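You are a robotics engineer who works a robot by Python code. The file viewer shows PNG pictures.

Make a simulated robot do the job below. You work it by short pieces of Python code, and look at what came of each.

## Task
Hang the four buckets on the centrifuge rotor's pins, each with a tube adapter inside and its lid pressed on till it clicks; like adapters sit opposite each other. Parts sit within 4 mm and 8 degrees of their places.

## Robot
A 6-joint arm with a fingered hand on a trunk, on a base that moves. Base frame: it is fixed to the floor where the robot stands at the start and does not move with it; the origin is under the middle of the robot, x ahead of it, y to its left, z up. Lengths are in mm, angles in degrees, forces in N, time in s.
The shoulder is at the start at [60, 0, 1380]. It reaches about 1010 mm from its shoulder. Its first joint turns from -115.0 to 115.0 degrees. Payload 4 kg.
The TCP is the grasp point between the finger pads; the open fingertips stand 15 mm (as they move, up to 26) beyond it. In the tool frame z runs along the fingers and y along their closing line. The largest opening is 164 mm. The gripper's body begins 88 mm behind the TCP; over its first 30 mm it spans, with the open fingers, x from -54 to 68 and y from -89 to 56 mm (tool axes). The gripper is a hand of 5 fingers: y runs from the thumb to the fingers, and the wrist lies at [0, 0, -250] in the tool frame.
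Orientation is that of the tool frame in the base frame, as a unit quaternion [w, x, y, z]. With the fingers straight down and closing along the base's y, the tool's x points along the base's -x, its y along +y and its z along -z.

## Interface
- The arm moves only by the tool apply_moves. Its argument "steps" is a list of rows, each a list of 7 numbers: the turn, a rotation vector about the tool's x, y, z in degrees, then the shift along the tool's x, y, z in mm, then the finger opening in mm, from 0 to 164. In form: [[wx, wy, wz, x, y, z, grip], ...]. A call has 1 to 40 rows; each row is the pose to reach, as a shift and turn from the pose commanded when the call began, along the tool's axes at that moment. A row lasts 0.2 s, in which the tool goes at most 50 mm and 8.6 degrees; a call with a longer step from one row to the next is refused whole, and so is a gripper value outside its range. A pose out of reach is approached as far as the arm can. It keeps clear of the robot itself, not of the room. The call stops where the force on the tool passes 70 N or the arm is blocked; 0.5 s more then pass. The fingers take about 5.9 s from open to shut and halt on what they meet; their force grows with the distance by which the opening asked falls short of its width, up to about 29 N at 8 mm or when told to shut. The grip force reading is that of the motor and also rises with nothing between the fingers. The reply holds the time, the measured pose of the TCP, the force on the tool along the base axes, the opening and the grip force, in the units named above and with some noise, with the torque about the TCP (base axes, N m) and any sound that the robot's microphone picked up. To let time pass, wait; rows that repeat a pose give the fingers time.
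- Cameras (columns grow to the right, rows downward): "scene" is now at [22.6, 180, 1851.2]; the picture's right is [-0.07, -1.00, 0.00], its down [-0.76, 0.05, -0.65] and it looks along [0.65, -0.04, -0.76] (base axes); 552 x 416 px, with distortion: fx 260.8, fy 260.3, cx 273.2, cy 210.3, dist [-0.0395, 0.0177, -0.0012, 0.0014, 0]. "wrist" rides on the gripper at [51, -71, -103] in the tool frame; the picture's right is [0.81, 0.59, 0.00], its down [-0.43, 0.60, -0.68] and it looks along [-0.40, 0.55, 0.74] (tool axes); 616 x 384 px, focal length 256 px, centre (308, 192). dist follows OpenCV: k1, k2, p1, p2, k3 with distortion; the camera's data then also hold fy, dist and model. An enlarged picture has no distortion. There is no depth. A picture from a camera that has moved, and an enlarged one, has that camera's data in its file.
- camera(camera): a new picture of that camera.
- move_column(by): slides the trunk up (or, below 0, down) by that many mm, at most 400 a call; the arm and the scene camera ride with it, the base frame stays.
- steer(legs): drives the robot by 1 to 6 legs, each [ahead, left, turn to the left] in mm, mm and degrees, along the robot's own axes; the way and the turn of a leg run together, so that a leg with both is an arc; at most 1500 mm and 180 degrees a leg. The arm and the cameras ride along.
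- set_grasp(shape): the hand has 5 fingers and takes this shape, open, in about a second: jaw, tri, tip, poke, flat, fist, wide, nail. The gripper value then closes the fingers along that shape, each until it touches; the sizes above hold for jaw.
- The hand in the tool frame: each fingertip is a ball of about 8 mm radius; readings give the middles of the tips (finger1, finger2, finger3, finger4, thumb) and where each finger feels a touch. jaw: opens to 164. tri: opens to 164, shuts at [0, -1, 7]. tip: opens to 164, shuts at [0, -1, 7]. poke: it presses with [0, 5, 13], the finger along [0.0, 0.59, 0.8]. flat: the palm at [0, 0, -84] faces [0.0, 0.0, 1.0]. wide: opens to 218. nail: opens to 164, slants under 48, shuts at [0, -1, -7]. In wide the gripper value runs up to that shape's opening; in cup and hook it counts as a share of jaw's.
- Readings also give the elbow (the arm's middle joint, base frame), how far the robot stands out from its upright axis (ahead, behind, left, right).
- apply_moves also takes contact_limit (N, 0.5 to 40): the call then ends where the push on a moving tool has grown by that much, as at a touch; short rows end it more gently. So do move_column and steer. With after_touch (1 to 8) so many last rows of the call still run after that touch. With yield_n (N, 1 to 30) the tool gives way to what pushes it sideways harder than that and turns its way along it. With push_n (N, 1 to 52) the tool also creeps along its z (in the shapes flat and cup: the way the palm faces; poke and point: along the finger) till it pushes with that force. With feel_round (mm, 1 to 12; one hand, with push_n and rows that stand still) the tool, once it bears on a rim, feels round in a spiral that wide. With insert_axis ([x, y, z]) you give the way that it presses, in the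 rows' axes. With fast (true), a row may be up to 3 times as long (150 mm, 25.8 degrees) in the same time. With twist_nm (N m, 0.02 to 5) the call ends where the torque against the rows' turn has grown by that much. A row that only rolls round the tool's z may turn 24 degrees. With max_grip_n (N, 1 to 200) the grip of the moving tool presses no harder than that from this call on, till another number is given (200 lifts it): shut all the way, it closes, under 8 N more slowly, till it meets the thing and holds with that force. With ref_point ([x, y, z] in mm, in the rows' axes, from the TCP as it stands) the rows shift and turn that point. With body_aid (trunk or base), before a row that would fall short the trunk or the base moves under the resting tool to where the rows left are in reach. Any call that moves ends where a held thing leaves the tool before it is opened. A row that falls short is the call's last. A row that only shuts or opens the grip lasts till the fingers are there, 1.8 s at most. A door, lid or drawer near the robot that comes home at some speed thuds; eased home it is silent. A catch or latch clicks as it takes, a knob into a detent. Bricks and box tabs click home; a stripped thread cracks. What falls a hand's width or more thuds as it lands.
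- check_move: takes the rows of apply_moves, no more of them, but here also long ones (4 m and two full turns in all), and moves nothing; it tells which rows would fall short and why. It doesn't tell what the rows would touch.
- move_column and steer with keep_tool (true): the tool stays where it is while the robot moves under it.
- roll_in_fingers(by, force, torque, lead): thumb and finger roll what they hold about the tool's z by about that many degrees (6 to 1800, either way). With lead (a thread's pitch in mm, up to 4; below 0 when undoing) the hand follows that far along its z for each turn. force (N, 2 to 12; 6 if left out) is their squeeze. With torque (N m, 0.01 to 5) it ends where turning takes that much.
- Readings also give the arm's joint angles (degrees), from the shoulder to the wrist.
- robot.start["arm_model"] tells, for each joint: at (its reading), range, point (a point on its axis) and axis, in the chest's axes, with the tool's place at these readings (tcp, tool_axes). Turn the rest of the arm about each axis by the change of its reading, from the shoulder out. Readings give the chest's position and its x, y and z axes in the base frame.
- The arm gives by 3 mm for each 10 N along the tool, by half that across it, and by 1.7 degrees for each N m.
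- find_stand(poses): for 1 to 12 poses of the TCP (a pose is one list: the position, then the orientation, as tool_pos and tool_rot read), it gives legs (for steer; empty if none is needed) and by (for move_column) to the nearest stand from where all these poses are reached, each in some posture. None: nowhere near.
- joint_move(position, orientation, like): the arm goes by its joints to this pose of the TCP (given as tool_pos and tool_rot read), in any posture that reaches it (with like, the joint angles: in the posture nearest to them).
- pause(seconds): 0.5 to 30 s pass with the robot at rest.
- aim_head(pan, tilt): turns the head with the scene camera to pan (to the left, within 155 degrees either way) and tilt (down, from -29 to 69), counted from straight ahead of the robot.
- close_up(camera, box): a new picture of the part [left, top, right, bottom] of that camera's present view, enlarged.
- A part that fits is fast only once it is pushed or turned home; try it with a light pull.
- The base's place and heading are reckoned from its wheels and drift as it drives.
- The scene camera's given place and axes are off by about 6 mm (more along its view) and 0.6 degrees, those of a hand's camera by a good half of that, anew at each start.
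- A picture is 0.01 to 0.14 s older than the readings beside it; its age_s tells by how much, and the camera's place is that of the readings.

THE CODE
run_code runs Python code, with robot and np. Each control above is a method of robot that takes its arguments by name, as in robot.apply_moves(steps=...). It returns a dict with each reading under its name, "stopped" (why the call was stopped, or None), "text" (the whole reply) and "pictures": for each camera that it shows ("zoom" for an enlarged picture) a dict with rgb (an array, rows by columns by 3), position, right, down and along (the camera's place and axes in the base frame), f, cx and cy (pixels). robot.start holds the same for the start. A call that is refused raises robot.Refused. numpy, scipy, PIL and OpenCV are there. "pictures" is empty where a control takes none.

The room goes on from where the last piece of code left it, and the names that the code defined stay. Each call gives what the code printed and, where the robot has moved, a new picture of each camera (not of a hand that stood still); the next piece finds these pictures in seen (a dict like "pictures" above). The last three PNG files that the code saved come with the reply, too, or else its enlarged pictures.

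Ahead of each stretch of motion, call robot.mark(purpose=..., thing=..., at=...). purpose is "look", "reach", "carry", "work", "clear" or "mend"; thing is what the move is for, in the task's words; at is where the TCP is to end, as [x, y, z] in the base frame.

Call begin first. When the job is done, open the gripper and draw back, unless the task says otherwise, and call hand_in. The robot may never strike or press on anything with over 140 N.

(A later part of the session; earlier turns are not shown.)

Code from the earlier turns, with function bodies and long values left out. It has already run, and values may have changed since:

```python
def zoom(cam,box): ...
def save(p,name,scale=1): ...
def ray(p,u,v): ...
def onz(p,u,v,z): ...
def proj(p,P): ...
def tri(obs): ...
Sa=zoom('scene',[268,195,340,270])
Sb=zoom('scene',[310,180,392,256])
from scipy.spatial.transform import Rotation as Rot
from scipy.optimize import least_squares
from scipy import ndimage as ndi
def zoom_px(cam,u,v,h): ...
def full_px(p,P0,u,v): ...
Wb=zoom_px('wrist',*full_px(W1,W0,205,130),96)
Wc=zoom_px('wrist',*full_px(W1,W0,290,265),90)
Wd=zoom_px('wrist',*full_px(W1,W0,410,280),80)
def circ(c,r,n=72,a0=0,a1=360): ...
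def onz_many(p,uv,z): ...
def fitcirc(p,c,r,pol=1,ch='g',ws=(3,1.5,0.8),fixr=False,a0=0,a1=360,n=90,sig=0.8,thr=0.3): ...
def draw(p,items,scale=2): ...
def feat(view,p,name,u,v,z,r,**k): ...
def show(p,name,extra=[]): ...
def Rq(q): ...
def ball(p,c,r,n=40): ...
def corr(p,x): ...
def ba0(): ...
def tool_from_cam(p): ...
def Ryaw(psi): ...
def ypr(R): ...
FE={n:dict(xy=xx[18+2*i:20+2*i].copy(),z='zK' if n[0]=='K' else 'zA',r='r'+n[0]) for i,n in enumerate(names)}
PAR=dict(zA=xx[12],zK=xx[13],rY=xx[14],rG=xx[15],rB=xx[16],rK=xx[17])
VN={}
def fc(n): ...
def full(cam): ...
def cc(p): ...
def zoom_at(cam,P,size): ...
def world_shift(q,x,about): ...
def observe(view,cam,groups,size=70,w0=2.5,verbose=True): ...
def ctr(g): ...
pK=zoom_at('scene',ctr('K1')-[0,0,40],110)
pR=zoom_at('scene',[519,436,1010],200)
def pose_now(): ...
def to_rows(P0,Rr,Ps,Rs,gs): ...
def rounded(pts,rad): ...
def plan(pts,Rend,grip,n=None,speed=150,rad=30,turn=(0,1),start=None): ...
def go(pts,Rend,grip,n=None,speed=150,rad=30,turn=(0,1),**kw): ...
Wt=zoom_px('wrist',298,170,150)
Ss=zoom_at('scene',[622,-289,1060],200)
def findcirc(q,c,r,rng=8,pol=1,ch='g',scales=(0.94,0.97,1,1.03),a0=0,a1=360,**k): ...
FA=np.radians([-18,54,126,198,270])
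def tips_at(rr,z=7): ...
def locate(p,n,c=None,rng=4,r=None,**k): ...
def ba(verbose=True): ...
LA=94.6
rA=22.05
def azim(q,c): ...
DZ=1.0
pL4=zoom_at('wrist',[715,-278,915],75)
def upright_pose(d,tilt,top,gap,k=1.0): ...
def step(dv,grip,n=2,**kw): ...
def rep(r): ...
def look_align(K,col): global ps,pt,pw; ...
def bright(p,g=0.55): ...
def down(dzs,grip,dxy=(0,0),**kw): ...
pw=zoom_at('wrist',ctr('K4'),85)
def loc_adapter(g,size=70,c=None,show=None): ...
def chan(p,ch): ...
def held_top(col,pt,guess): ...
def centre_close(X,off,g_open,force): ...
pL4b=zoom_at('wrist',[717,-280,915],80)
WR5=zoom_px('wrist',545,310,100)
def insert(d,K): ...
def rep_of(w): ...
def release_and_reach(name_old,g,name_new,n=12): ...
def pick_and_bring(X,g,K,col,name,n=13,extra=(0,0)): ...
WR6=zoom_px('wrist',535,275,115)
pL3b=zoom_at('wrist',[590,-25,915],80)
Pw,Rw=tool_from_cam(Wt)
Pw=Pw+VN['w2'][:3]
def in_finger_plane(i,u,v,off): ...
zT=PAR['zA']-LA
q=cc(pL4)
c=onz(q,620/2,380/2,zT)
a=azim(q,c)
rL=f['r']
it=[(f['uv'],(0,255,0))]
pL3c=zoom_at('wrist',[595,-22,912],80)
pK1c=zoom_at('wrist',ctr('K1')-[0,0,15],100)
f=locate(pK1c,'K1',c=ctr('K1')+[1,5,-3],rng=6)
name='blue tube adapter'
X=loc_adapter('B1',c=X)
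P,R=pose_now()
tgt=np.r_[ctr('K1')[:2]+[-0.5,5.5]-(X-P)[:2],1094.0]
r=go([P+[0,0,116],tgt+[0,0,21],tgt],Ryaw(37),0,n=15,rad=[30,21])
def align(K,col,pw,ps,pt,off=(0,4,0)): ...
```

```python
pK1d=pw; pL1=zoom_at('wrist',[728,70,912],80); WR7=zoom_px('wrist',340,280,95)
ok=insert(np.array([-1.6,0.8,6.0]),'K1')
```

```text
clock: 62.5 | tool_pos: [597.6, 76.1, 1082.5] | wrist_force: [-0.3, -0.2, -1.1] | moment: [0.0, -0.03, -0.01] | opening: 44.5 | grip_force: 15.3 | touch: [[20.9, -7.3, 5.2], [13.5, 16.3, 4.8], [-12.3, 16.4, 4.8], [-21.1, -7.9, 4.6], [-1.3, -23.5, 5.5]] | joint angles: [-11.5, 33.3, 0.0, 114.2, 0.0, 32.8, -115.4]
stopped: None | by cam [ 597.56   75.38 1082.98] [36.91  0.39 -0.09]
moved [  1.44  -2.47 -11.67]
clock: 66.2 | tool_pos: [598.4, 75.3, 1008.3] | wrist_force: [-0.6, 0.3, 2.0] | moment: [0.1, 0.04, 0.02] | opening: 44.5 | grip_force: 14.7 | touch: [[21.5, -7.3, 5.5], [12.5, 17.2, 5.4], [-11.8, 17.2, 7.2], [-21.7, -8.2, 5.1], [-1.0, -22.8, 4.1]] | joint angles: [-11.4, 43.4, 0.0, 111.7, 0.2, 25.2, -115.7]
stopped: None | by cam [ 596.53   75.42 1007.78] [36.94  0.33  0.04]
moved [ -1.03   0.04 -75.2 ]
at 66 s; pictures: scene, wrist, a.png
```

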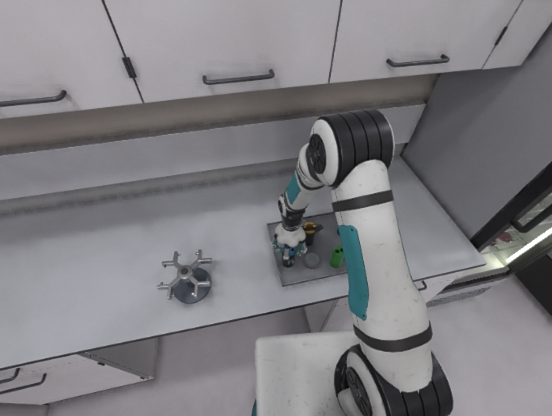

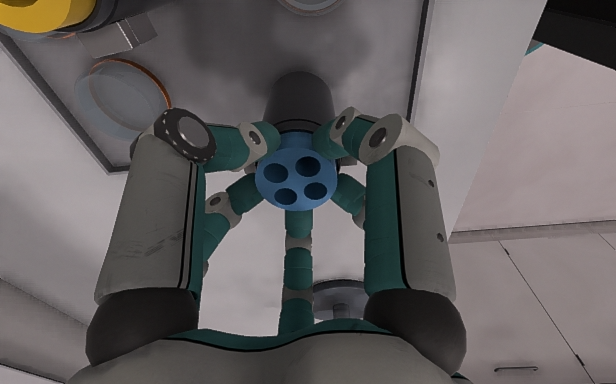

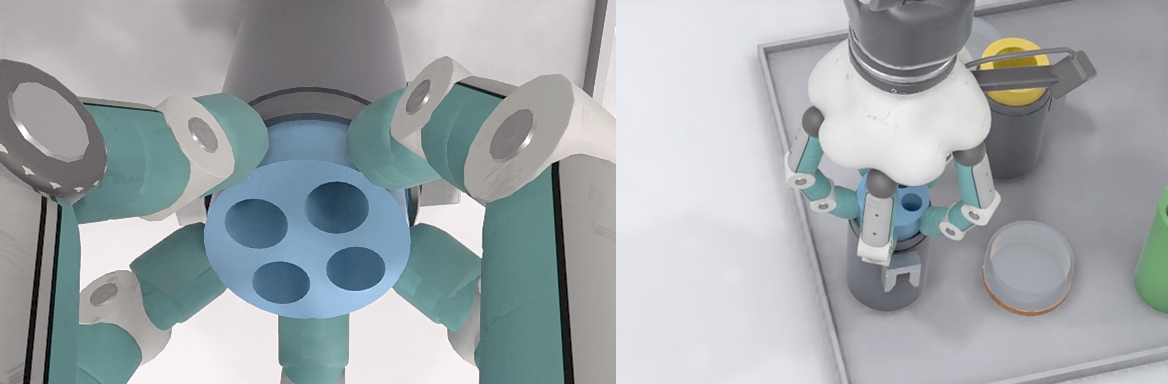

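```python
LID={'L4':np.array([714.99,-277.65,zT])}
for n,p,uv in [('L1',pK,(516,148)),('L3',pK,(831,480)),('L2',pK,(697,68))]:
    q=cc(p);c=onz(q,uv[0]/2,uv[1]/2,zT);a=azim(q,c)
    f=findcirc(q,c,rL,rng=6,pol=-1,ch='or',a0=a-85,a1=a+(85 if n!='L2' else -15),scales=(1,),fixr=True); print(n,f['c'],f['rms'],f['n']);LID[n]=f['c']
save(bright(pK1d,0.8),'a.png',2); save(WR6,'b.png',2); save(WR5,'c.png',2)
```

```text
L1 [733.82  64.61 910.75] 0.09460133027025805 80
L3 [591.21 -24.76 910.75] 0.08353549417228563 71
L2 [765.67  -6.58 910.75] 0.11453369944359103 60
at 66 s; pictures: a.png, b.png, c.png
```

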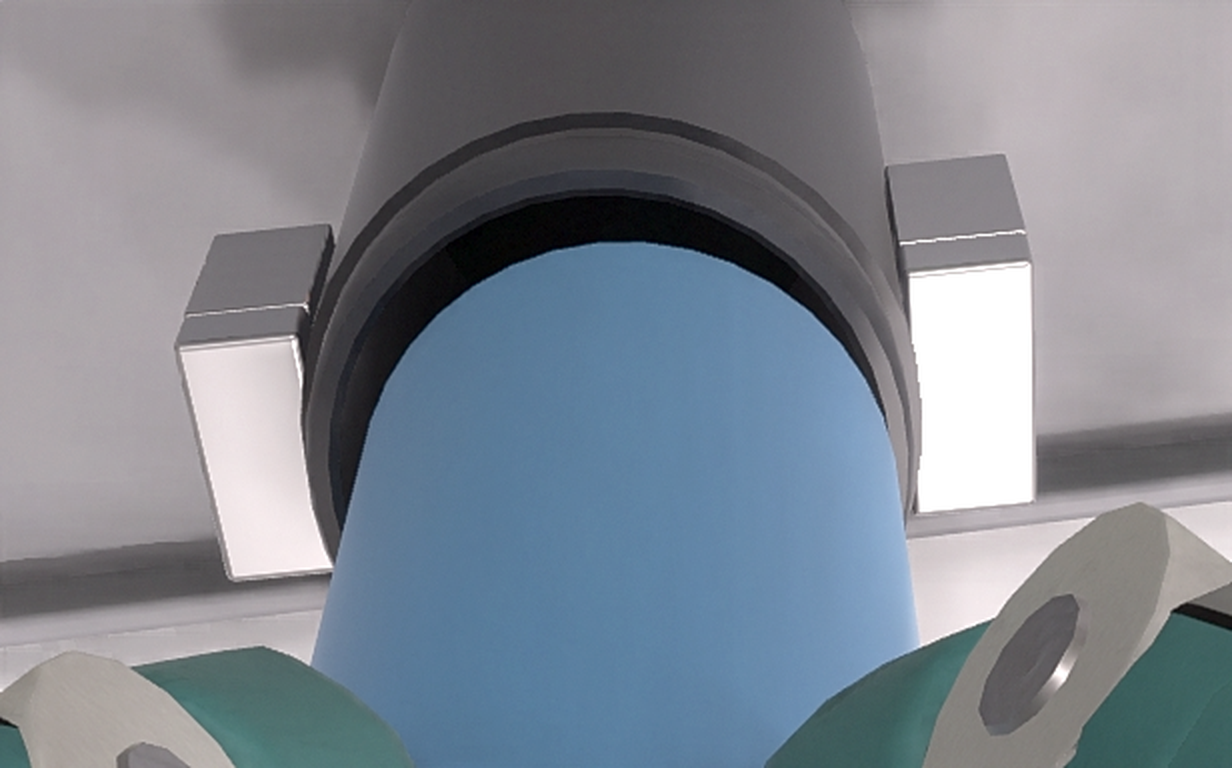

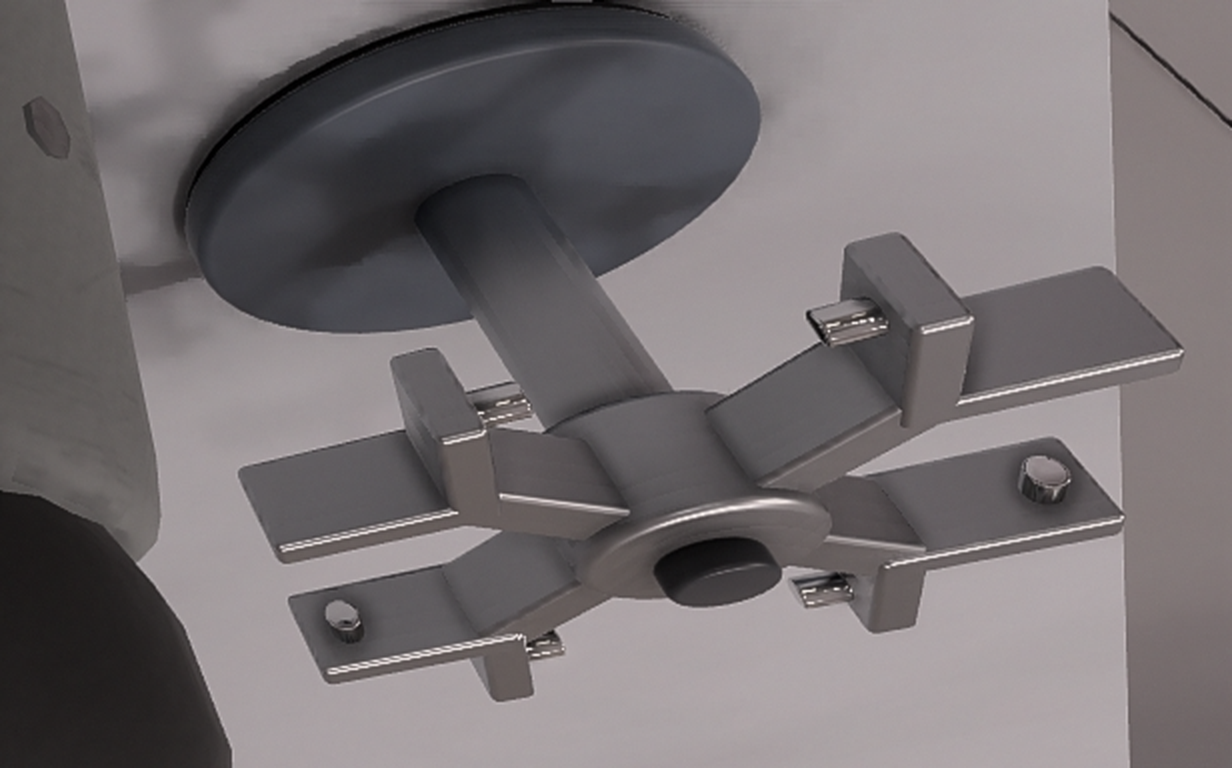

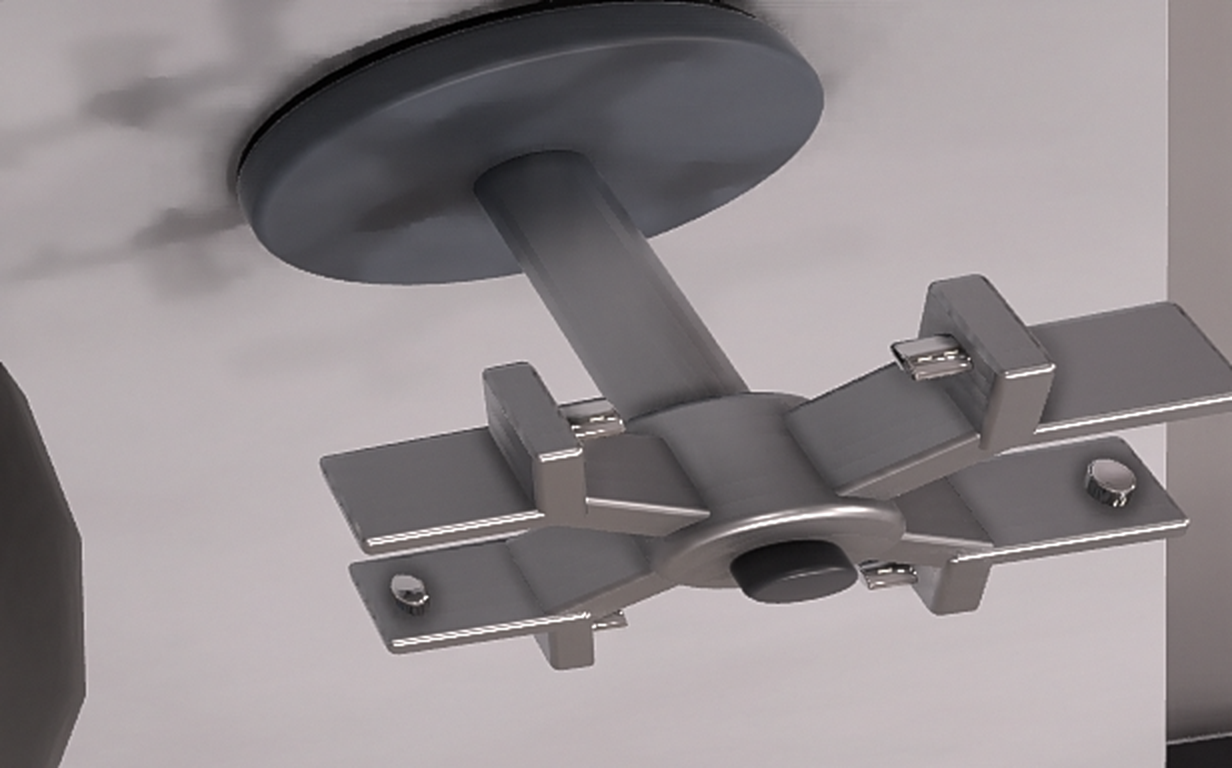

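```python
RM=dict(g=37.,t=10.,e=88.,h=24.,rp=78.,hp=12.,gp=28.)
def rot_pt(pose,M,k,s,kind):
    th=np.radians(pose[3]+90*k); er=np.array([np.cos(th),np.sin(th),0]); et=np.array([-er[1],er[0],0])
    if kind=='pin': a,b,c=M['rp'],M['gp'],M['hp']
    elif kind=='mid': a,b,c=M['rp'],0,M['hp']
    else: a=M['e'];b=M['g']+(M['t'] if 'o' in kind else 0);c=M['h'] if 'b' in kind else 0
    return np.array(pose[:3])+a*er+s*b*et-[0,0,c]
oS=[(0,1,'o',438,140),(0,1,'i',472,138),(0,-1,'i',727,116),(0,-1,'o',761,115),(0,1,'pin',511,178),(0,-1,'pin',695,162),
(3,1,'o',879,214),(3,1,'i',877,243),(3,-1,'i',859,487),(3,-1,'o',857,519),(3,1,'pin',845,289),
(2,-1,'o',341,694),(2,-1,'i',378,692),(2,1,'i',670,664),(2,1,'o',705,662),(2,-1,'pin',428,665),(2,1,'pin',638,647),
(1,-1,'o',288,262),(1,-1,'i',283,291),(1,1,'i',230,540),(1,1,'o',224,573),(1,-1,'pin',321,331)]
oW=[(3,1,'o',442,444),(3,1,'i',486,432),(3,1,'ob',390,358),(3,1,'ib',437,346),(3,-1,'i',920,331),(3,-1,'o',974,317),(3,-1,'ib',845,243),(3,-1,'ob',900,229),(3,1,'pin',523,400),(3,-1,'pin',818,329),
(0,-1,'o',279,549),(0,-1,'i',283,564),(0,-1,'ob',238,467),(0,1,'i',326,671),(0,1,'o',328,685),(0,1,'ib',288,597),(0,1,'pin',341,614),(2,1,'o',1185,349),(2,1,'ob',1104,265),(2,-1,'i',1124,516),(2,-1,'ib',1056,436),(2,-1,'pin',1045,469)]
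qs=cc(pR);qw=cc(WR6)
def fun(x):
    M=dict(zip(RM,x[4:11]));res=[(x[11:17]-[-1,-5,1,0,0,0])/[3,3,1.5,.2,.2,.3]]
    q2=world_shift(qw,x[11:17],qw['position'])
    for q,oo in ((qs,oS),(q2,oW)):
        for k,s,kind,u,v in oo: res.append(proj(q,rot_pt(x[:4],M,k,s,kind))[0]-[u/2,v/2])
    return np.concatenate(res)
s=least_squares(fun,[519,436,1030,0]+list(RM.values())+[0]*6); RP=s.x[:4].copy(); RM=dict(zip(RM,s.x[4:11])); print(RP,{k:round(float(v),2) for k,v in RM.items()},s.x[11:],s.fun[6:].std())
# hooks
q=cc(pK1d); q['position']=q['position']+[0,0,DZ]; cK=ctr('K1')+[0.99,8.3,0]
oL=[(1,-1,'ot',176,345),(1,1,'ot',229,582),(-1,-1,'ot',1032,258),(-1,1,'ot',1035,504),(1,-1,'it',297,335),(-1,-1,'it',908,272),(1,-1,'ob',216,235),(1,-1,'ib',329,224),(-1,-1,'ob',1005,153),(-1,-1,'ib',888,166),(1,-1,'om',185,315),(-1,-1,'om',1024,230)]
def lug_pt(c,yaw,M,a,b,kind):
    th=np.radians(yaw);e=np.array([np.cos(th),np.sin(th),0]);t=np.array([-e[1],e[0],0])
    return c+a*e*(M['ro'] if kind[0]=='o' else M['ri'])+b*t*M['w']-[0,0,M[kind[1]]]
LM=dict(ro=36,ri=26,w=11,t=11,m=16,b=32)
def fun(x):
    M=dict(zip(LM,x[1:])); return np.concatenate([proj(q,lug_pt(cK,x[0],M,a,b,k))[0]-[u/2,v/2] for a,b,k,u,v in oL])
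s=least_squares(fun,[5]+list(LM.values())); LM=dict(zip(LM,s.x[1:])); print(s.x,s.fun.std())
YAW={'K1':s.x[0]}
for K,p,a,b in [('K2',pK,(702,153),(690,104)),('K3',Wc,(155,146),(251,150)),('K4',Wb,(895,428),(961,497))]:
    q=cc(p);A=onz(q,a[0]/2,a[1]/2,PAR['zK']-LM['t']);B=onz(q,b[0]/2,b[1]/2,PAR['zK']-LM['t']);m=(A+B)/2-ctr(K)
    YAW[K]=np.degrees(np.arctan2(*(B-A)[1::-1]))%180-90; print(K,np.linalg.norm(B-A),YAW[K],np.degrees(np.arctan2(m[1],m[0])),np.linalg.norm(m[:2]))
q=cc(Wt); print(Wt['f'])
```

```text
[ 526.37  433.9  1016.9     1.04] {'g': 39.12, 't': 9.52, 'e': 87.04, 'h': 20.48, 'rp': 76.98, 'hp': 9.13, 'gp': 28.19} [-0.92 -8.08  1.33  0.09  0.1  -0.05] 0.6810034290023873
[ 6.67 36.05 25.64 10.56 10.35 17.2  36.84] 0.4790475366271097
K2 19.839892679911028 -86.44986229761203 102.68661828678368 35.98058704944108
K3 21.448760292892768 51.18099014384583 -131.34559338833273 35.16129880517941
K4 20.68905956197007 -1.304195069517121 175.2727237988596 36.17291360187588
656.8
at 66 s; pictures: none, as the robot has not moved
```

```python
def hand_spheres(op):
    k=(op-62)/2
    J=np.array([(46,-86,12),(63.5+.35*k,-42.5-.15*k,13),(53.5+.8*k,-9.3-.15*k,11),(39+k,7,8.3)])
    pts=np.vstack([J[i]+(J[i+1]-J[i])*t for i in range(3) for t in np.linspace(0,1,6)])
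    S=np.vstack([np.c_[pts[:,0]*np.cos(a),pts[:,0]*np.sin(a),pts[:,1],pts[:,2]] for a in FA])
    a=np.linspace(0,2*np.pi,20); S=np.vstack([S,np.c_[45*np.cos(a),45*np.sin(a),np.full(20,-96),np.full(20,12)],[[56,-78,-112,22]]])
    return S
def cyl_d(X,c,r,z1):
    a=np.hypot(X[:,0]-c[0],X[:,1]-c[1])-r;b=X[:,2]-z1
    return np.where((a>0)&(b>0),np.hypot(a,b),np.maximum(a,b))
def box_d(X,c,yaw,h):
    Y=np.abs((X-c)@Rot.from_euler('z',yaw,degrees=True).as_matrix())-h
    return np.linalg.norm(np.maximum(Y,0),axis=1)+np.minimum(Y.max(1),0)
YAW.update(K2=101,K3=50,K4=-3)
zr=zT+8
TC=[onz(cc(pK),483/2,760/2,zr),onz(cc(pK),294/2,20/2,zr),onz(cc(Sb),680/2,175/2,zr),onz(cc(Sb),1000/2,728/2,zr)];print(np.array(TC))
def clear(P,psi,op,items):
    S=hand_spheres(op);X=P+S[:,:3]@Ryaw(psi).T;out={}
    for n in items:
        if n[0]=='K':
            c=ctr(n);d=np.minimum.reduce([cyl_d(X,c,26.5,c[2]+1),cyl_d(X,c,22,c[2]+14),box_d(X,c-[0,0,23.5],YAW[n],[36,10.6,13.3])])
        elif n=='G': d=cyl_d(X,ctr(n),22,PAR['zA'])
        elif n[0]=='L': d=cyl_d(X,LID[n],29,zT+23)
        else:
            d=np.min([box_d(X,(TC[i]+TC[i-1])/2-[0,0,5],np.degrees(np.arctan2(*(TC[i]-TC[i-1])[1::-1])),[np.linalg.norm(TC[i]-TC[i-1])/2,3,6]) for i in range(4)],0)
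        out[n]=(d-S[:,3]).min()
    return out
def sweep(L,items,op=70):
    res=[]
    for psi in range(-120,61,6):
        cs=[clear(LID[L]+[0,0,20+dz],psi,op,items) for dz in range(0,100,10)]
        m={k:min(c[k] for c in cs) for k in items};k=min(m,key=m.get);res.append('%d:%.0f%s'%(psi,m[k],k))
    print(L,items,' '.join(res))
sweep('L1',['K1','K2','K3','K4','G','L2','T'])
sweep('L3',['K1','K2','K3','K4','G','T'])
sweep('L3',['K2','K3','K4','G','T'])
sweep('L2',['K2','K3','K4','G','T'])
sweep('L4',['K3','K4','G','T'])
sweep('L4',['K4','G','T'])
```

```text
[[ 499.42   98.49  918.75]
 [ 788.02  140.57  918.75]
 [ 848.21 -307.79  918.75]
 [ 561.69 -344.41  918.75]]
L1 ['K1', 'K2', 'K3', 'K4', 'G', 'L2', 'T'] -120:-10L2 -114:-10K2 -108:-12K2 -102:-7K2 -96:-6K2 -90:-5K2 -84:-1K2 -78:2L2 -72:-2L2 -66:-6L2 -60:-9L2 -54:-10L2 -48:-10L2 -42:-10K2 -36:-12K2 -30:-7K2 -24:-6K2 -18:-5K2 -12:-1K2 -6:2L2 0:-2L2 6:-6L2 12:-9L2 18:-10L2 24:-10L2 30:-10K2 36:-12K2 42:-7K2 48:-6K2 54:-5K2 60:-1K2
L3 ['K1', 'K2', 'K3', 'K4', 'G', 'T'] -120:-9K1 -114:-11K1 -108:-10K1 -102:-8K1 -96:-4K1 -90:-4G -84:-7G -78:-7G -72:-5G -66:-2G -60:-4K2 -54:-5K2 -48:-9K1 -42:-11K1 -36:-10K1 -30:-8K1 -24:-4K1 -18:-4G -12:-7G -6:-7G 0:-5G 6:-2G 12:-4K2 18:-5K2 24:-9K1 30:-11K1 36:-10K1 42:-8K1 48:-4K1 54:-4G 60:-7G
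L3 ['K2', 'K3', 'K4', 'G', 'T'] -120:-5K2 -114:-2K2 -108:2K2 -102:5G -96:0G -90:-4G -84:-7G -78:-7G -72:-5G -66:-2G -60:-4K2 -54:-5K2 -48:-5K2 -42:-2K2 -36:2K2 -30:5G -24:0G -18:-4G -12:-7G -6:-7G 0:-5G 6:-2G 12:-4K2 18:-5K2 24:-5K2 30:-2K2 36:2K2 42:5G 48:0G 54:-4G 60:-7G
L2 ['K2', 'K3', 'K4', 'G', 'T'] -120:-4T -114:-4T -108:-4T -102:-7K2 -96:-14K2 -90:-20K2 -84:-25K2 -78:-27K2 -72:-25K2 -66:-21K2 -60:-14K2 -54:-8K2 -48:-4T -42:-4T -36:-4T -30:-7K2 -24:-14K2 -18:-20K2 -12:-25K2 -6:-27K2 0:-25K2 6:-21K2 12:-14K2 18:-8K2 24:-4T 30:-4T 36:-4T 42:-7K2 48:-14K2 54:-20K2 60:-25K2
L4 ['K3', 'K4', 'G', 'T'] -120:-7K3 -114:-9K3 -108:-10K3 -102:-15K3 -96:-11K3 -90:-5K3 -84:-3T -78:-4T -72:-4T -66:-4T -60:-4T -54:-4T -48:-7K3 -42:-9K3 -36:-10K3 -30:-15K3 -24:-11K3 -18:-5K3 -12:-3T -6:-4T 0:-4T 6:-4T 12:-4T 18:-4T 24:-7K3 30:-9K3 36:-10K3 42:-15K3 48:-11K3 54:-5K3 60:-3T
L4 ['K4', 'G', 'T'] -120:-4T -114:-3T -108:-1T -102:1T -96:-0T -90:-2T -84:-3T -78:-4T -72:-4T -66:-4T -60:-4T -54:-4T -48:-4T -42:-3T -36:-1T -30:1T -24:-0T -18:-2T -12:-3T -6:-4T 0:-4T 6:-4T 12:-4T 18:-4T 24:-4T 30:-3T 36:-1T 42:1T 48:-0T 54:-2T 60:-3T
at 66 s; pictures: none, as the robot has not moved
```

```python
print(tri([(cc(Sa),345/2,805/2),(cc(Wd),1104/2,289/2)]),tri([(cc(Sa),174/2,178/2),(cc(Wd),324/2,762/2)]),tri([(cc(Sa),347/2,826/2),(cc(Wd),1098/2,259/2)]),zT)
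def hand_spheres(op):
    k=(op-62)/2
    J=np.array([(46,-86,10.5),(63.5+.35*k,-42.5-.15*k,10.5),(53.5+.8*k,-9.3-.15*k,9.3),(39+k,7,8.3)])
    pts=np.vstack([J[i]+(J[i+1]-J[i])*t for i in range(3) for t in np.linspace(0,1,6)])
    S=np.vstack([np.c_[pts[:,0]*np.cos(a),pts[:,0]*np.sin(a),pts[:,1],pts[:,2]] for a in FA])
    a=np.linspace(0,2*np.pi,20); S=np.vstack([S,np.c_[45*np.cos(a),45*np.sin(a),np.full(20,-96),np.full(20,12)],[[56,-78,-112,22]]])
    return S
Pw,Rw=tool_from_cam(Wt); Pw=Pw+VN['w2'][:3]; S=hand_spheres(62)
save(draw(Ss,[(ball(cc(Ss),Pw+Rw@s_[:3],s_[3],24),(255,0,0)) for s_ in list(S[:90:3])+[S[-1]]]),'a.png')
def sweep(L,items,op=67,h=21.5,rng=range(0,73,4)):
    res=[]
    for psi in rng:
        cs=[clear(LID[L]+[0,0,h+dz],psi,op,items) for dz in range(0,100,10)]
        m={k:min(c[k] for c in cs) for k in items};k=min(m,key=m.get);res.append('%d:%.0f%s'%(psi,m[k],k))
    print(L,items,' '.join(res))
sweep('L1',['K1','K2','K3','K4','G','L2','T'])
sweep('L2',['K1','K3','K4','G','T'])
sweep('L3',['K3','K4','G','T'])
sweep('L4',['K4','G','T'])
q=cc(pL4b); q['position']=q['position']+[-4,-2,2.7]
sN=zoom_at('scene',[700,-230,950],220)
save(bright(pL4b),'b.png',2); save(bright(pL3c),'c.png',2)
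```

```text
(array([497.7 , 100.21, 920.08]), [1.5054152922241644, 1.50541529222417]) (array([787.18, 141.48, 919.7 ]), [0.15680374028739283, 0.15680374028705824]) (array([496.33,  99.55, 909.09]), [0.5616048640877201, 0.5616048640878677]) 910.7541133578198
L1 ['K1', 'K2', 'K3', 'K4', 'G', 'L2', 'T'] 0:0L2 4:-2L2 8:-5L2 12:-6L2 16:-7L2 20:-7L2 24:-7L2 28:-7L2 32:-9K2 36:-9K2 40:-6K2 44:-4K2 48:-3K2 52:-2K2 56:-1K2 60:2K2 64:5K2 68:3L2 72:0L2
L2 ['K1', 'K3', 'K4', 'G', 'T'] 0:-3T 4:-3T 8:-3T 12:-3T 16:-3T 20:-3T 24:-3T 28:-3T 32:-3T 36:-3T 40:-3T 44:-3T 48:-3T 52:-3T 56:-2T 60:-1T 64:-1T 68:-2T 72:-3T
L3 ['K3', 'K4', 'G', 'T'] 0:-2G 4:-0G 8:3G 12:6G 16:10G 20:14G 24:17G 28:17G 32:17G 36:14G 40:10G 44:6G 48:3G 52:-0G 56:-2G 60:-4G 64:-4G 68:-4G 72:-2G
L4 ['K4', 'G', 'T'] 0:-2T 4:-2T 8:-2T 12:-2T 16:-2T 20:-2T 24:-1T 28:-1T 32:-0T 36:1T 40:2T 44:3T 48:2T 52:1T 56:-0T 60:-1T 64:-2T 68:-2T 72:-2T
at 66 s; pictures: a.png, b.png, c.png
```

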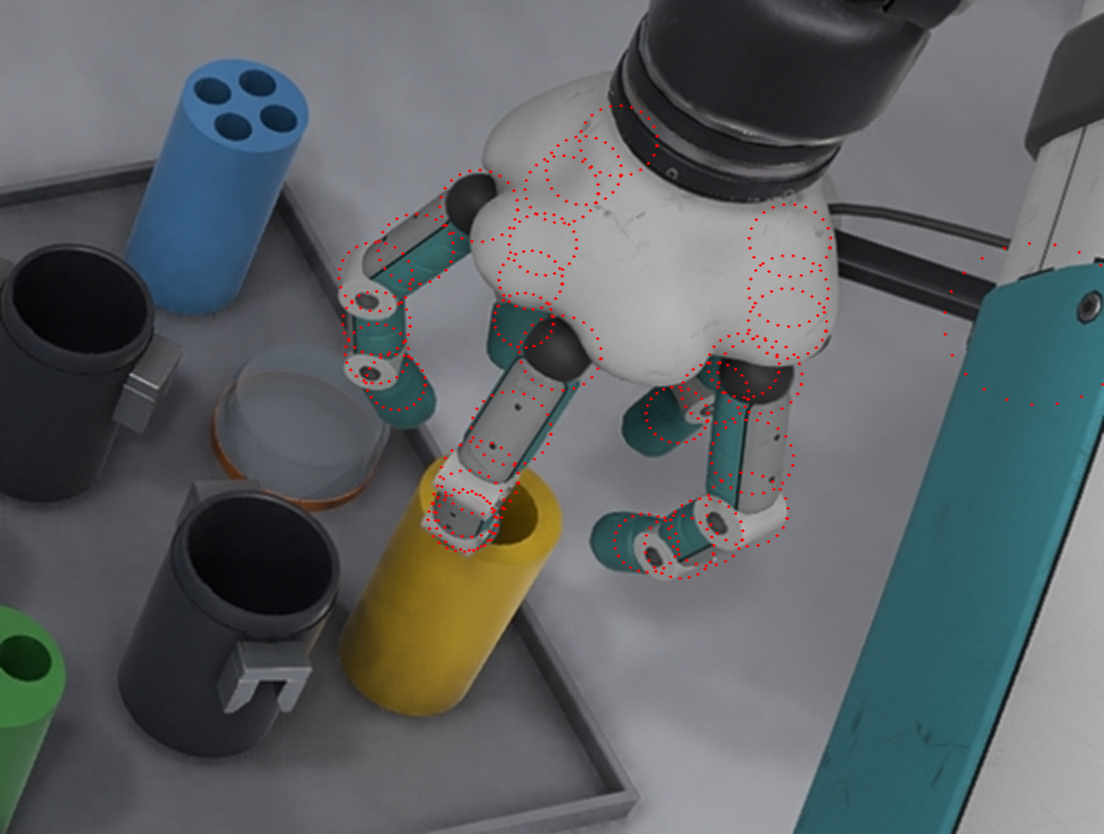

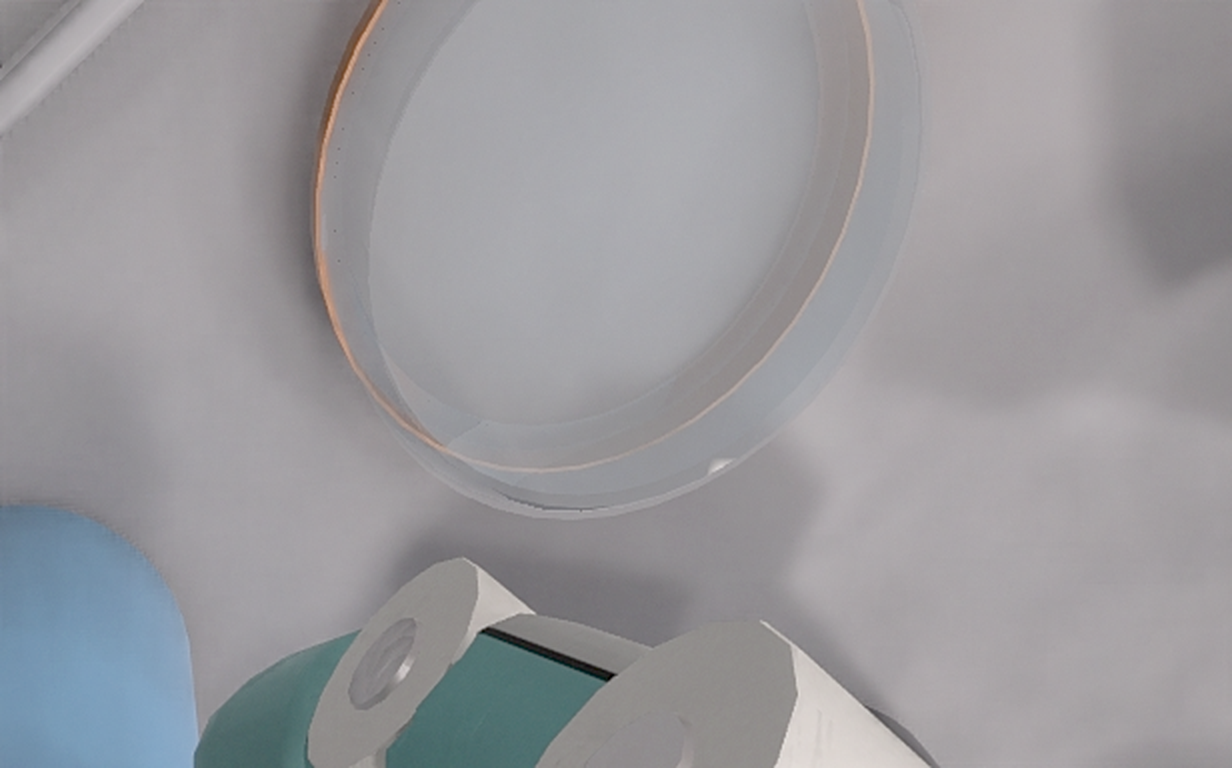

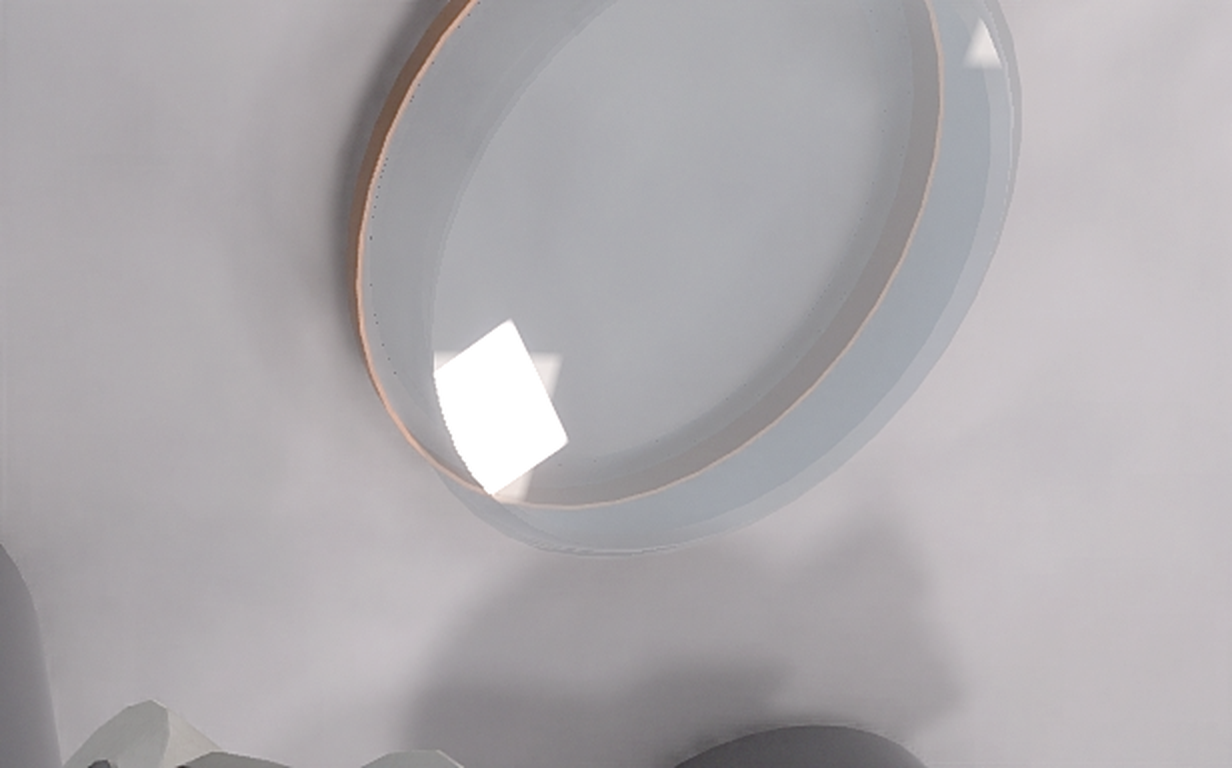

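```python
def edge_fit(pics,model,x0,ws=(3,1.5,0.8,0.6),prior=None,thr=0.25,sig=0.8):
    """pics: corrected pictures. model(x,q)-> list of (points Nx3 along a curve, channel, polarity (0: any; +1 brighter to the curve's right in the picture))"""
    x=np.array(x0,float); G={}
    for w in ws:
        T=[]
        for ip,q in enumerate(pics):
            for P,ch,pol in model(x,q):
                if (ip,ch) not in G: G[ip,ch]=ndi.gaussian_filter(chan(q,ch),sig)
                g=G[ip,ch];H,W=g.shape; uv=proj(q,P); t=np.gradient(uv,axis=0); t/=np.linalg.norm(t,axis=1)[:,None]; nr=np.c_[-t[:,1],t[:,0]]
                sc=q['f']/((P-q['position'])@q['along']); ts=np.linspace(-1,1,61)[None]*np.maximum(w*sc,2.0)[:,None]
                UV=uv[:,None]+ts[...,None]*nr[:,None]
                ok=(UV[...,0].min(1)>1)&(UV[...,0].max(1)<W-2)&(UV[...,1].min(1)>1)&(UV[...,1].max(1)<H-2)
                V=ndi.map_coordinates(g,[UV[...,1]-.5,UV[...,0]-.5],order=3,mode='nearest'); D=np.gradient(V,axis=1)/(ts[:,1:2]-ts[:,:1]); D=np.abs(D) if pol==0 else pol*D
                k=D[:,2:-2].argmax(1)+2; i=np.arange(len(P)); s=D[i,k]; ok&=(k>2)&(k<58)
                if 'mask' in q: ok&=~(ndi.map_coordinates(q['mask'].astype(np.uint8),[UV[i,k,1],UV[i,k,0]],order=0,mode='nearest')>0)
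                if ok.any(): ok&=s>max(thr*np.percentile(s[ok],70),0.7)
                T.append((UV[i,k],nr,ok,sc))
        def fun(x):
            Ps=[(q,P) for q in pics for P,_,_ in model(x,q)]
            res=[(((proj(q,P)-uv)*nr).sum(1)/sc)[ok] for (q,P),(uv,nr,ok,sc) in zip(Ps,T)]
            if prior is not None: res.append(prior(x))
            return np.concatenate(res)
        s=least_squares(fun,x,loss='cauchy',f_scale=max(.12,w*.2)); x=s.x
    good=np.abs(s.fun)<0.35
    return x,dict(rms=float(s.fun[good].std()),n=int(good.sum()),N=len(good),uv=np.vstack([t[0][t[2]] for t in T]))
def teal_mask(q,grow=3):
    im=ndi.gaussian_filter(q['rgb'].astype(float),(1,1,0)); R,G_,B=im.transpose(2,0,1)
    return ndi.binary_dilation((G_>1.25*R+3)&(np.abs(B-G_)<0.18*G_),iterations=grow)
def arc(c,r,a0,a1,n,tx=0,ty=0,h=0):
    P=circ([0,0,h],r,n,a0,a1)
    return np.array(c)+P@Rot.from_rotvec(np.radians([tx,ty,0])).as_matrix().T
def fit_lid(p,c,rng=6,tilt=False,show=None):
    q=cc(p); a=azim(q,c); q['mask']=teal_mask(q)
    f=findcirc(q,c,rL,rng=rng,pol=-1,ch='or',a0=a-80,a1=a+80,scales=(1,),fixr=True)
    def model(x,q):
        t=x[3:5] if tilt else (0,0)
        return [(arc(x[:3],rL,a-70,a+70,70,*t),'or',-1),(arc(x[:3],rL,a+85,a+275,90,*t,h=4),'or',-1)]
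    x,info=edge_fit([q],model,np.r_[f['c'],[0,0] if tilt else []],ws=(2.5,1.5,.8,.6),thr=0.15)
    Pw,Rw=tool_from_cam(p)
    print('lid',x,'minus TCP',x[:3]-Pw,'rms %.2f n %d/%d'%(info['rms'],info['n'],info['N']))
    if show: save(draw(bright(p,.75),[(proj(q,P[::3]),(0,255,0)) for P,_,_ in model(x,q)]),show)
    return x
fit_lid(pL4,LID['L4']); XL=fit_lid(pL1,LID['L1']+[2,7,-1],show='b.png')
for n in FE:
    if n.startswith('B1'): FE[n]['gone']=True
P,R=pose_now()
robot.mark(purpose='clear',thing='blue tube adapter',at=(P+[0,0,30]).tolist())
r=robot.apply_moves(steps=[[0,0,0,0,0,0,60]]); rep(r)
XK1=loc_adapter('B1',c=P-[0,0,1])
tgt=np.array([736.5,72.3,1028])
robot.mark(purpose='reach',thing='lid',at=[736.5,72.3,928])
r=go([P+[0,0,46],tgt+[0,0,28],tgt],Ryaw(64.5),68,n=11,rad=26,turn=(0.1,0.9))
pl=zoom_at('wrist',[736.5,72.3,910],85); XL=fit_lid(pl,[736.5,72.3,908],show='a.png')
```

```text
lid [ 713.6  -276.84  916.11] minus TCP [  96.43  -63.35 -187.53] rms 0.12 n 156/156
lid [737.3   74.66 907.  ] minus TCP [ 141.18   -3.19 -187.65] rms 0.15 n 120/143
clock: 67.6 | tool_pos: [596.3, 74.7, 1006.4] | wrist_force: [0.4, 0.0, -0.6] | mean force: [-0.32, 0.2, 0.92] | moment: [0.0, 0.01, -0.02] | opening: 59.7 | grip_force: 0.1 | joint angles: [-11.5, 43.6, 0.0, 111.6, -0.1, 25.1, -115.4]
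stopped: None | by cam [ 598.46   74.27 1007.38] [36.9   0.39 -0.15]
B1 at [ 598.83   74.97 1007.65] minus TCP [0.36 0.71 0.26] rms 0.09 n 71
clock: 70.2 | tool_pos: [736.1, 72.5, 1027.1] | wrist_force: [0.4, -1.1, -0.3] | moment: [0.03, 0.0, 0.0] | opening: 67.0 | grip_force: 0.0 | joint angles: [-8.8, 54.3, 0.0, 83.7, -0.3, 41.6, -145.4]
stopped: None | by cam [ 735.93   72.19 1027.41] [64.38 -0.33 -0.19]
rows 11 miss [-0.57 -0.11 -0.59]
lid [736.22  71.84 908.15] minus TCP [   0.29   -0.35 -119.27] rms 0.16 n 134/158
at 70 s; pictures: scene, wrist, b.png, a.png
```

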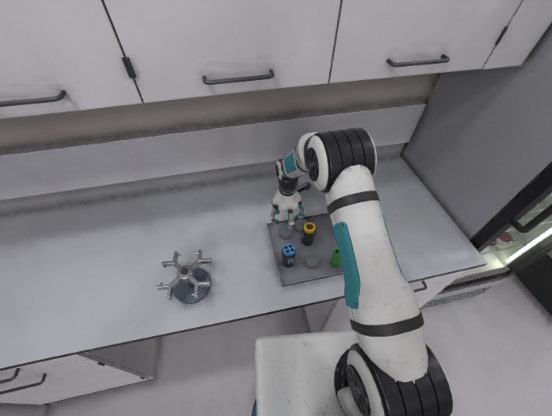

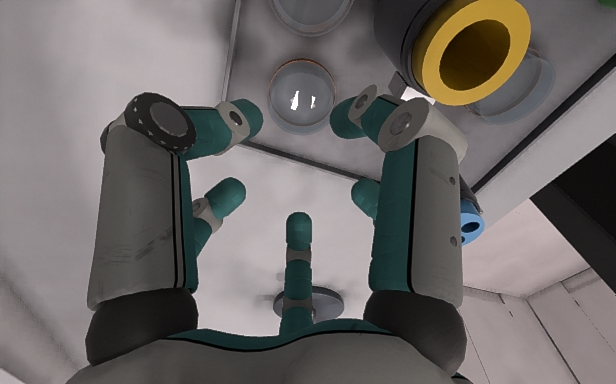

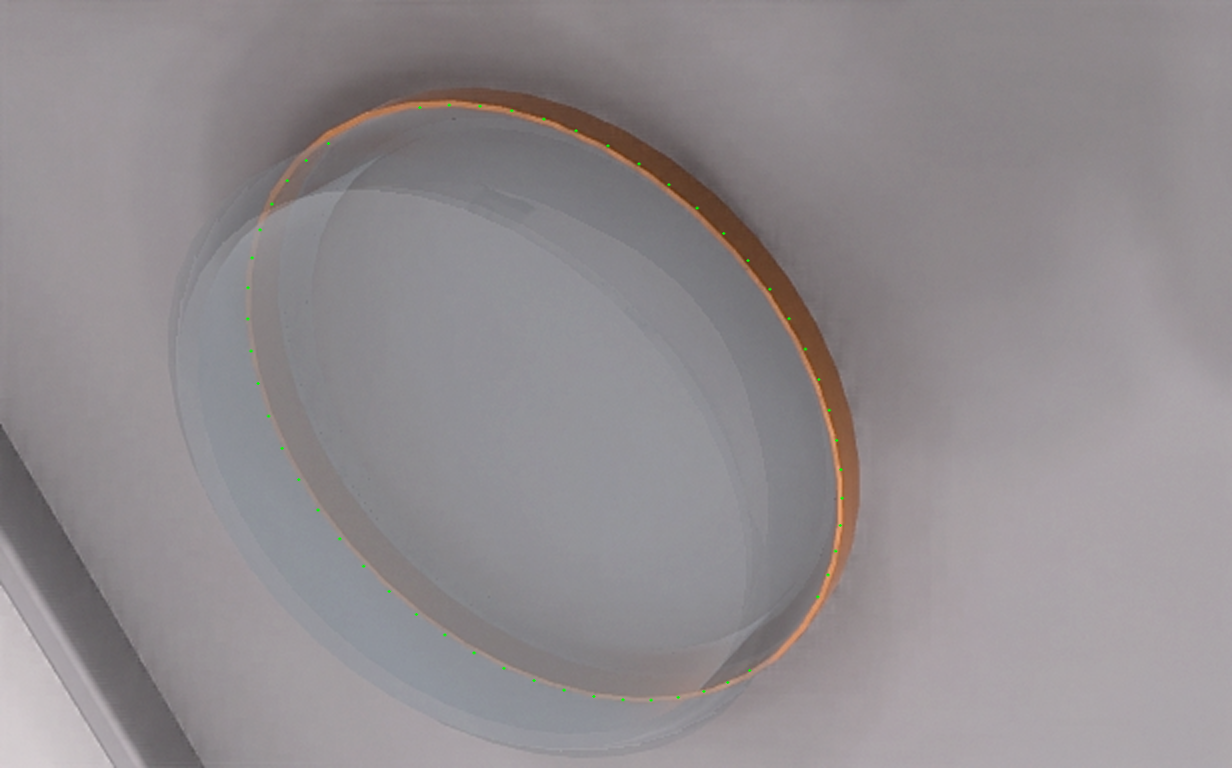

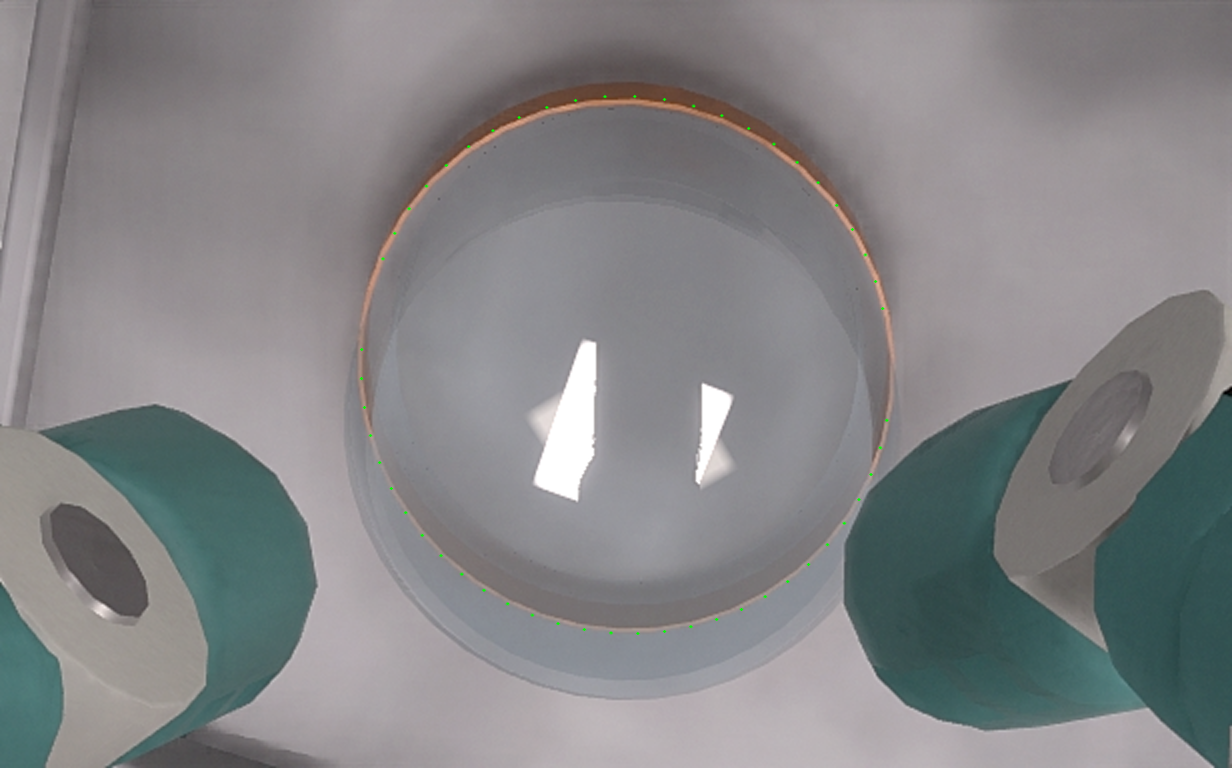

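```python
_chan2=chan
def chan(p,ch):
    im=p['rgb'].astype(float)
    if ch=='r': return 1.5*im[...,0]-0.8*im[...,2]
    return _chan2(p,ch)
HB=4.0
def lid_model(x,q,tilt=False):
    t=x[3:5] if tilt else (0,0)
    return [(arc(x[:3],rL+.03,0,360,120,*t,h=HB),'r',-1),(arc(x[:3],rL-.53,0,360,120,*t,h=HB),'r',1)]
def fit_lid(p,c,rng=6,tilt=False,show=None,q=None,dzs=(-4,-2,0,2,4)):
    q=q or cc(p); q['mask']=teal_mask(q); c=np.array(c,float)
    g=ndi.gaussian_filter(chan(q,'or'),1.5); g=np.clip(g-ndi.gaussian_filter(g,7),-6,6); best=None
    ring=circ([0,0,HB],rL-.25,60); dirv=(c-q['position'])/abs((c-q['position'])[2])
    for dz in dzs:
        o=np.array([[dx,dy,0] for dx in np.arange(-rng,rng+.1,.5) for dy in np.arange(-rng,rng+.1,.5)])+c-dirv*dz
        uv=proj(q,(o[:,None]+ring[None]).reshape(-1,3)); sc=ndi.map_coordinates(g,[uv[:,1]-.5,uv[:,0]-.5],order=1).reshape(len(o),-1).mean(1)
        if best is None or sc.max()>best[0]: best=(sc.max(),o[sc.argmax()])
    x,info=edge_fit([q],lambda x,q:lid_model(x,q,tilt),np.r_[best[1],[0,0] if tilt else []],ws=(1.2,.8,.5),thr=0.15)
    Pw,Rw=tool_from_cam(p)
    print('lid',x,'minus TCP',x[:3]-Pw,'rms %.2f n %d/%d'%(info['rms'],info['n'],info['N']))
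    if show: save(draw(bright(p,.75),[(proj(q,P[::3]),(0,255,0)) for P,_,_ in lid_model(x,q,tilt)[:1]]+[(proj(q,arc(x[:3],rL-.5,0,360,40,h=HL)),(0,255,255))]),show)
    return x
HL=22.5
fit_lid(pL4,LID['L4']); fit_lid(pL1,LID['L1']+[2,7,-1]); XL=fit_lid(pl,[736.5,72.3,908],show='a.png')
XK2=loc_adapter('Y1',c=np.array([692,-17,1007.5]),size=60); XL2=fit_lid(zoom_at('wrist',[768,1,908],80),[768,1,908])
print('K2 from lid',XK2-XL,'model',ctr('K2')-LID['L1'],'L2 from lid',XL2-XL,LID['L2']-LID['L1'])
```

```text
lid [ 715.14 -276.71  913.65] minus TCP [  97.98  -63.22 -189.99] rms 0.05 n 205/205
lid [733.36  72.27 913.37] minus TCP [ 137.25   -5.58 -181.28] rms 0.04 n 239/239
lid [736.82  70.49 910.59] minus TCP [   0.9    -1.7  -116.82] rms 0.04 n 237/238
Y1 at [ 692.83  -15.88 1007.81] minus TCP [-43.1  -88.07 -19.6 ] rms 0.04 n 90
Traceback (most recent call last):
  File "code44", line 25, in <module>
    XK2=loc_adapter('Y1',c=np.array([692,-17,1007.5]),size=60); XL2=fit_lid(zoom_at('wrist',[768,1,908],80),[768,1,908])
                                                                    ~~~~~~~^^^^^^^^^^^^^^^^^^^^^^^^^^^^^^^^^^^^^^^^^^^^^
  File "code44", line 11, in fit_lid
    q=q or cc(p); q['mask']=teal_mask(q); c=np.array(c,float)
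           ~~^^^
  File "code10", line 7, in cc
    def cc(p): return corr(p,CAL['w' if p['rgb'].shape[1]==616 else 's'])
                                        ~^^^^^^^
TypeError: 'NoneType' object is not subscriptable
at 70 s; pictures: a.png
```

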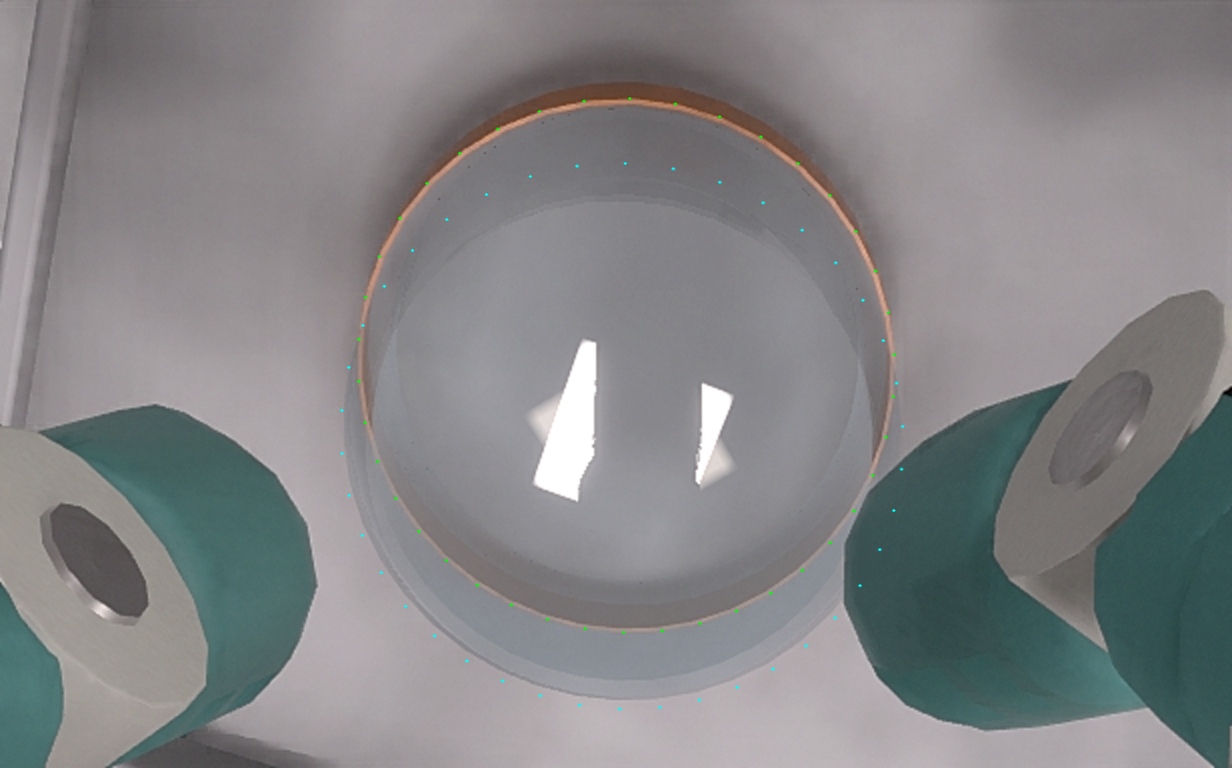

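```python
q=cc(pl); a=azim(q,XL)
def model(x,q):
    c=[x[0],x[1],908.2]
    return [(arc(c,x[2]+.03,0,360,120,h=x[3]),'r',-1),(arc(c,x[2]-.53,0,360,120,h=x[3]),'r',1),(arc(c,x[2],a-45,a+45,60),'or',-1)]
x,info=edge_fit([q],model,[736.5,71.1,29.05,5],ws=(.7,.5)); print(x,info['rms'],info['n']); rL,HB=x[2],x[3]
P,R=pose_now()
tgt=np.array([x[0],x[1],949.])
r=go([tgt],Ryaw(64.5),68,n=8)
pl=zoom_at('wrist',[736.5,71.3,912],90); XL=fit_lid(pl,[736.5,71.3,907.5],show='a.png')
ps=zoom_at('scene',[730,50,960],200); save(bright(ps,.8),'b.png',2)
```

```text
[736.71  70.75  28.95   5.69] 0.03559847576115184 292
clock: 72.2 | tool_pos: [735.6, 72.7, 950.8] | wrist_force: [0.3, 0.9, 1.1] | moment: [0.02, 0.0, 0.01] | opening: 67.0 | grip_force: 0.0 | joint angles: [-8.5, 63.9, 0.0, 78.8, 0.4, 37.0, -146.2]
stopped: None | by cam [737.01  72.3  949.81] [64.33 -0.06  0.19]
rows 8 miss [0.31 1.55 0.81]
lid [737.32  72.29 906.69] minus TCP [  0.31  -0.01 -43.11] rms 0.07 n 190/190
at 72 s; pictures: scene, wrist, a.png, b.png
```

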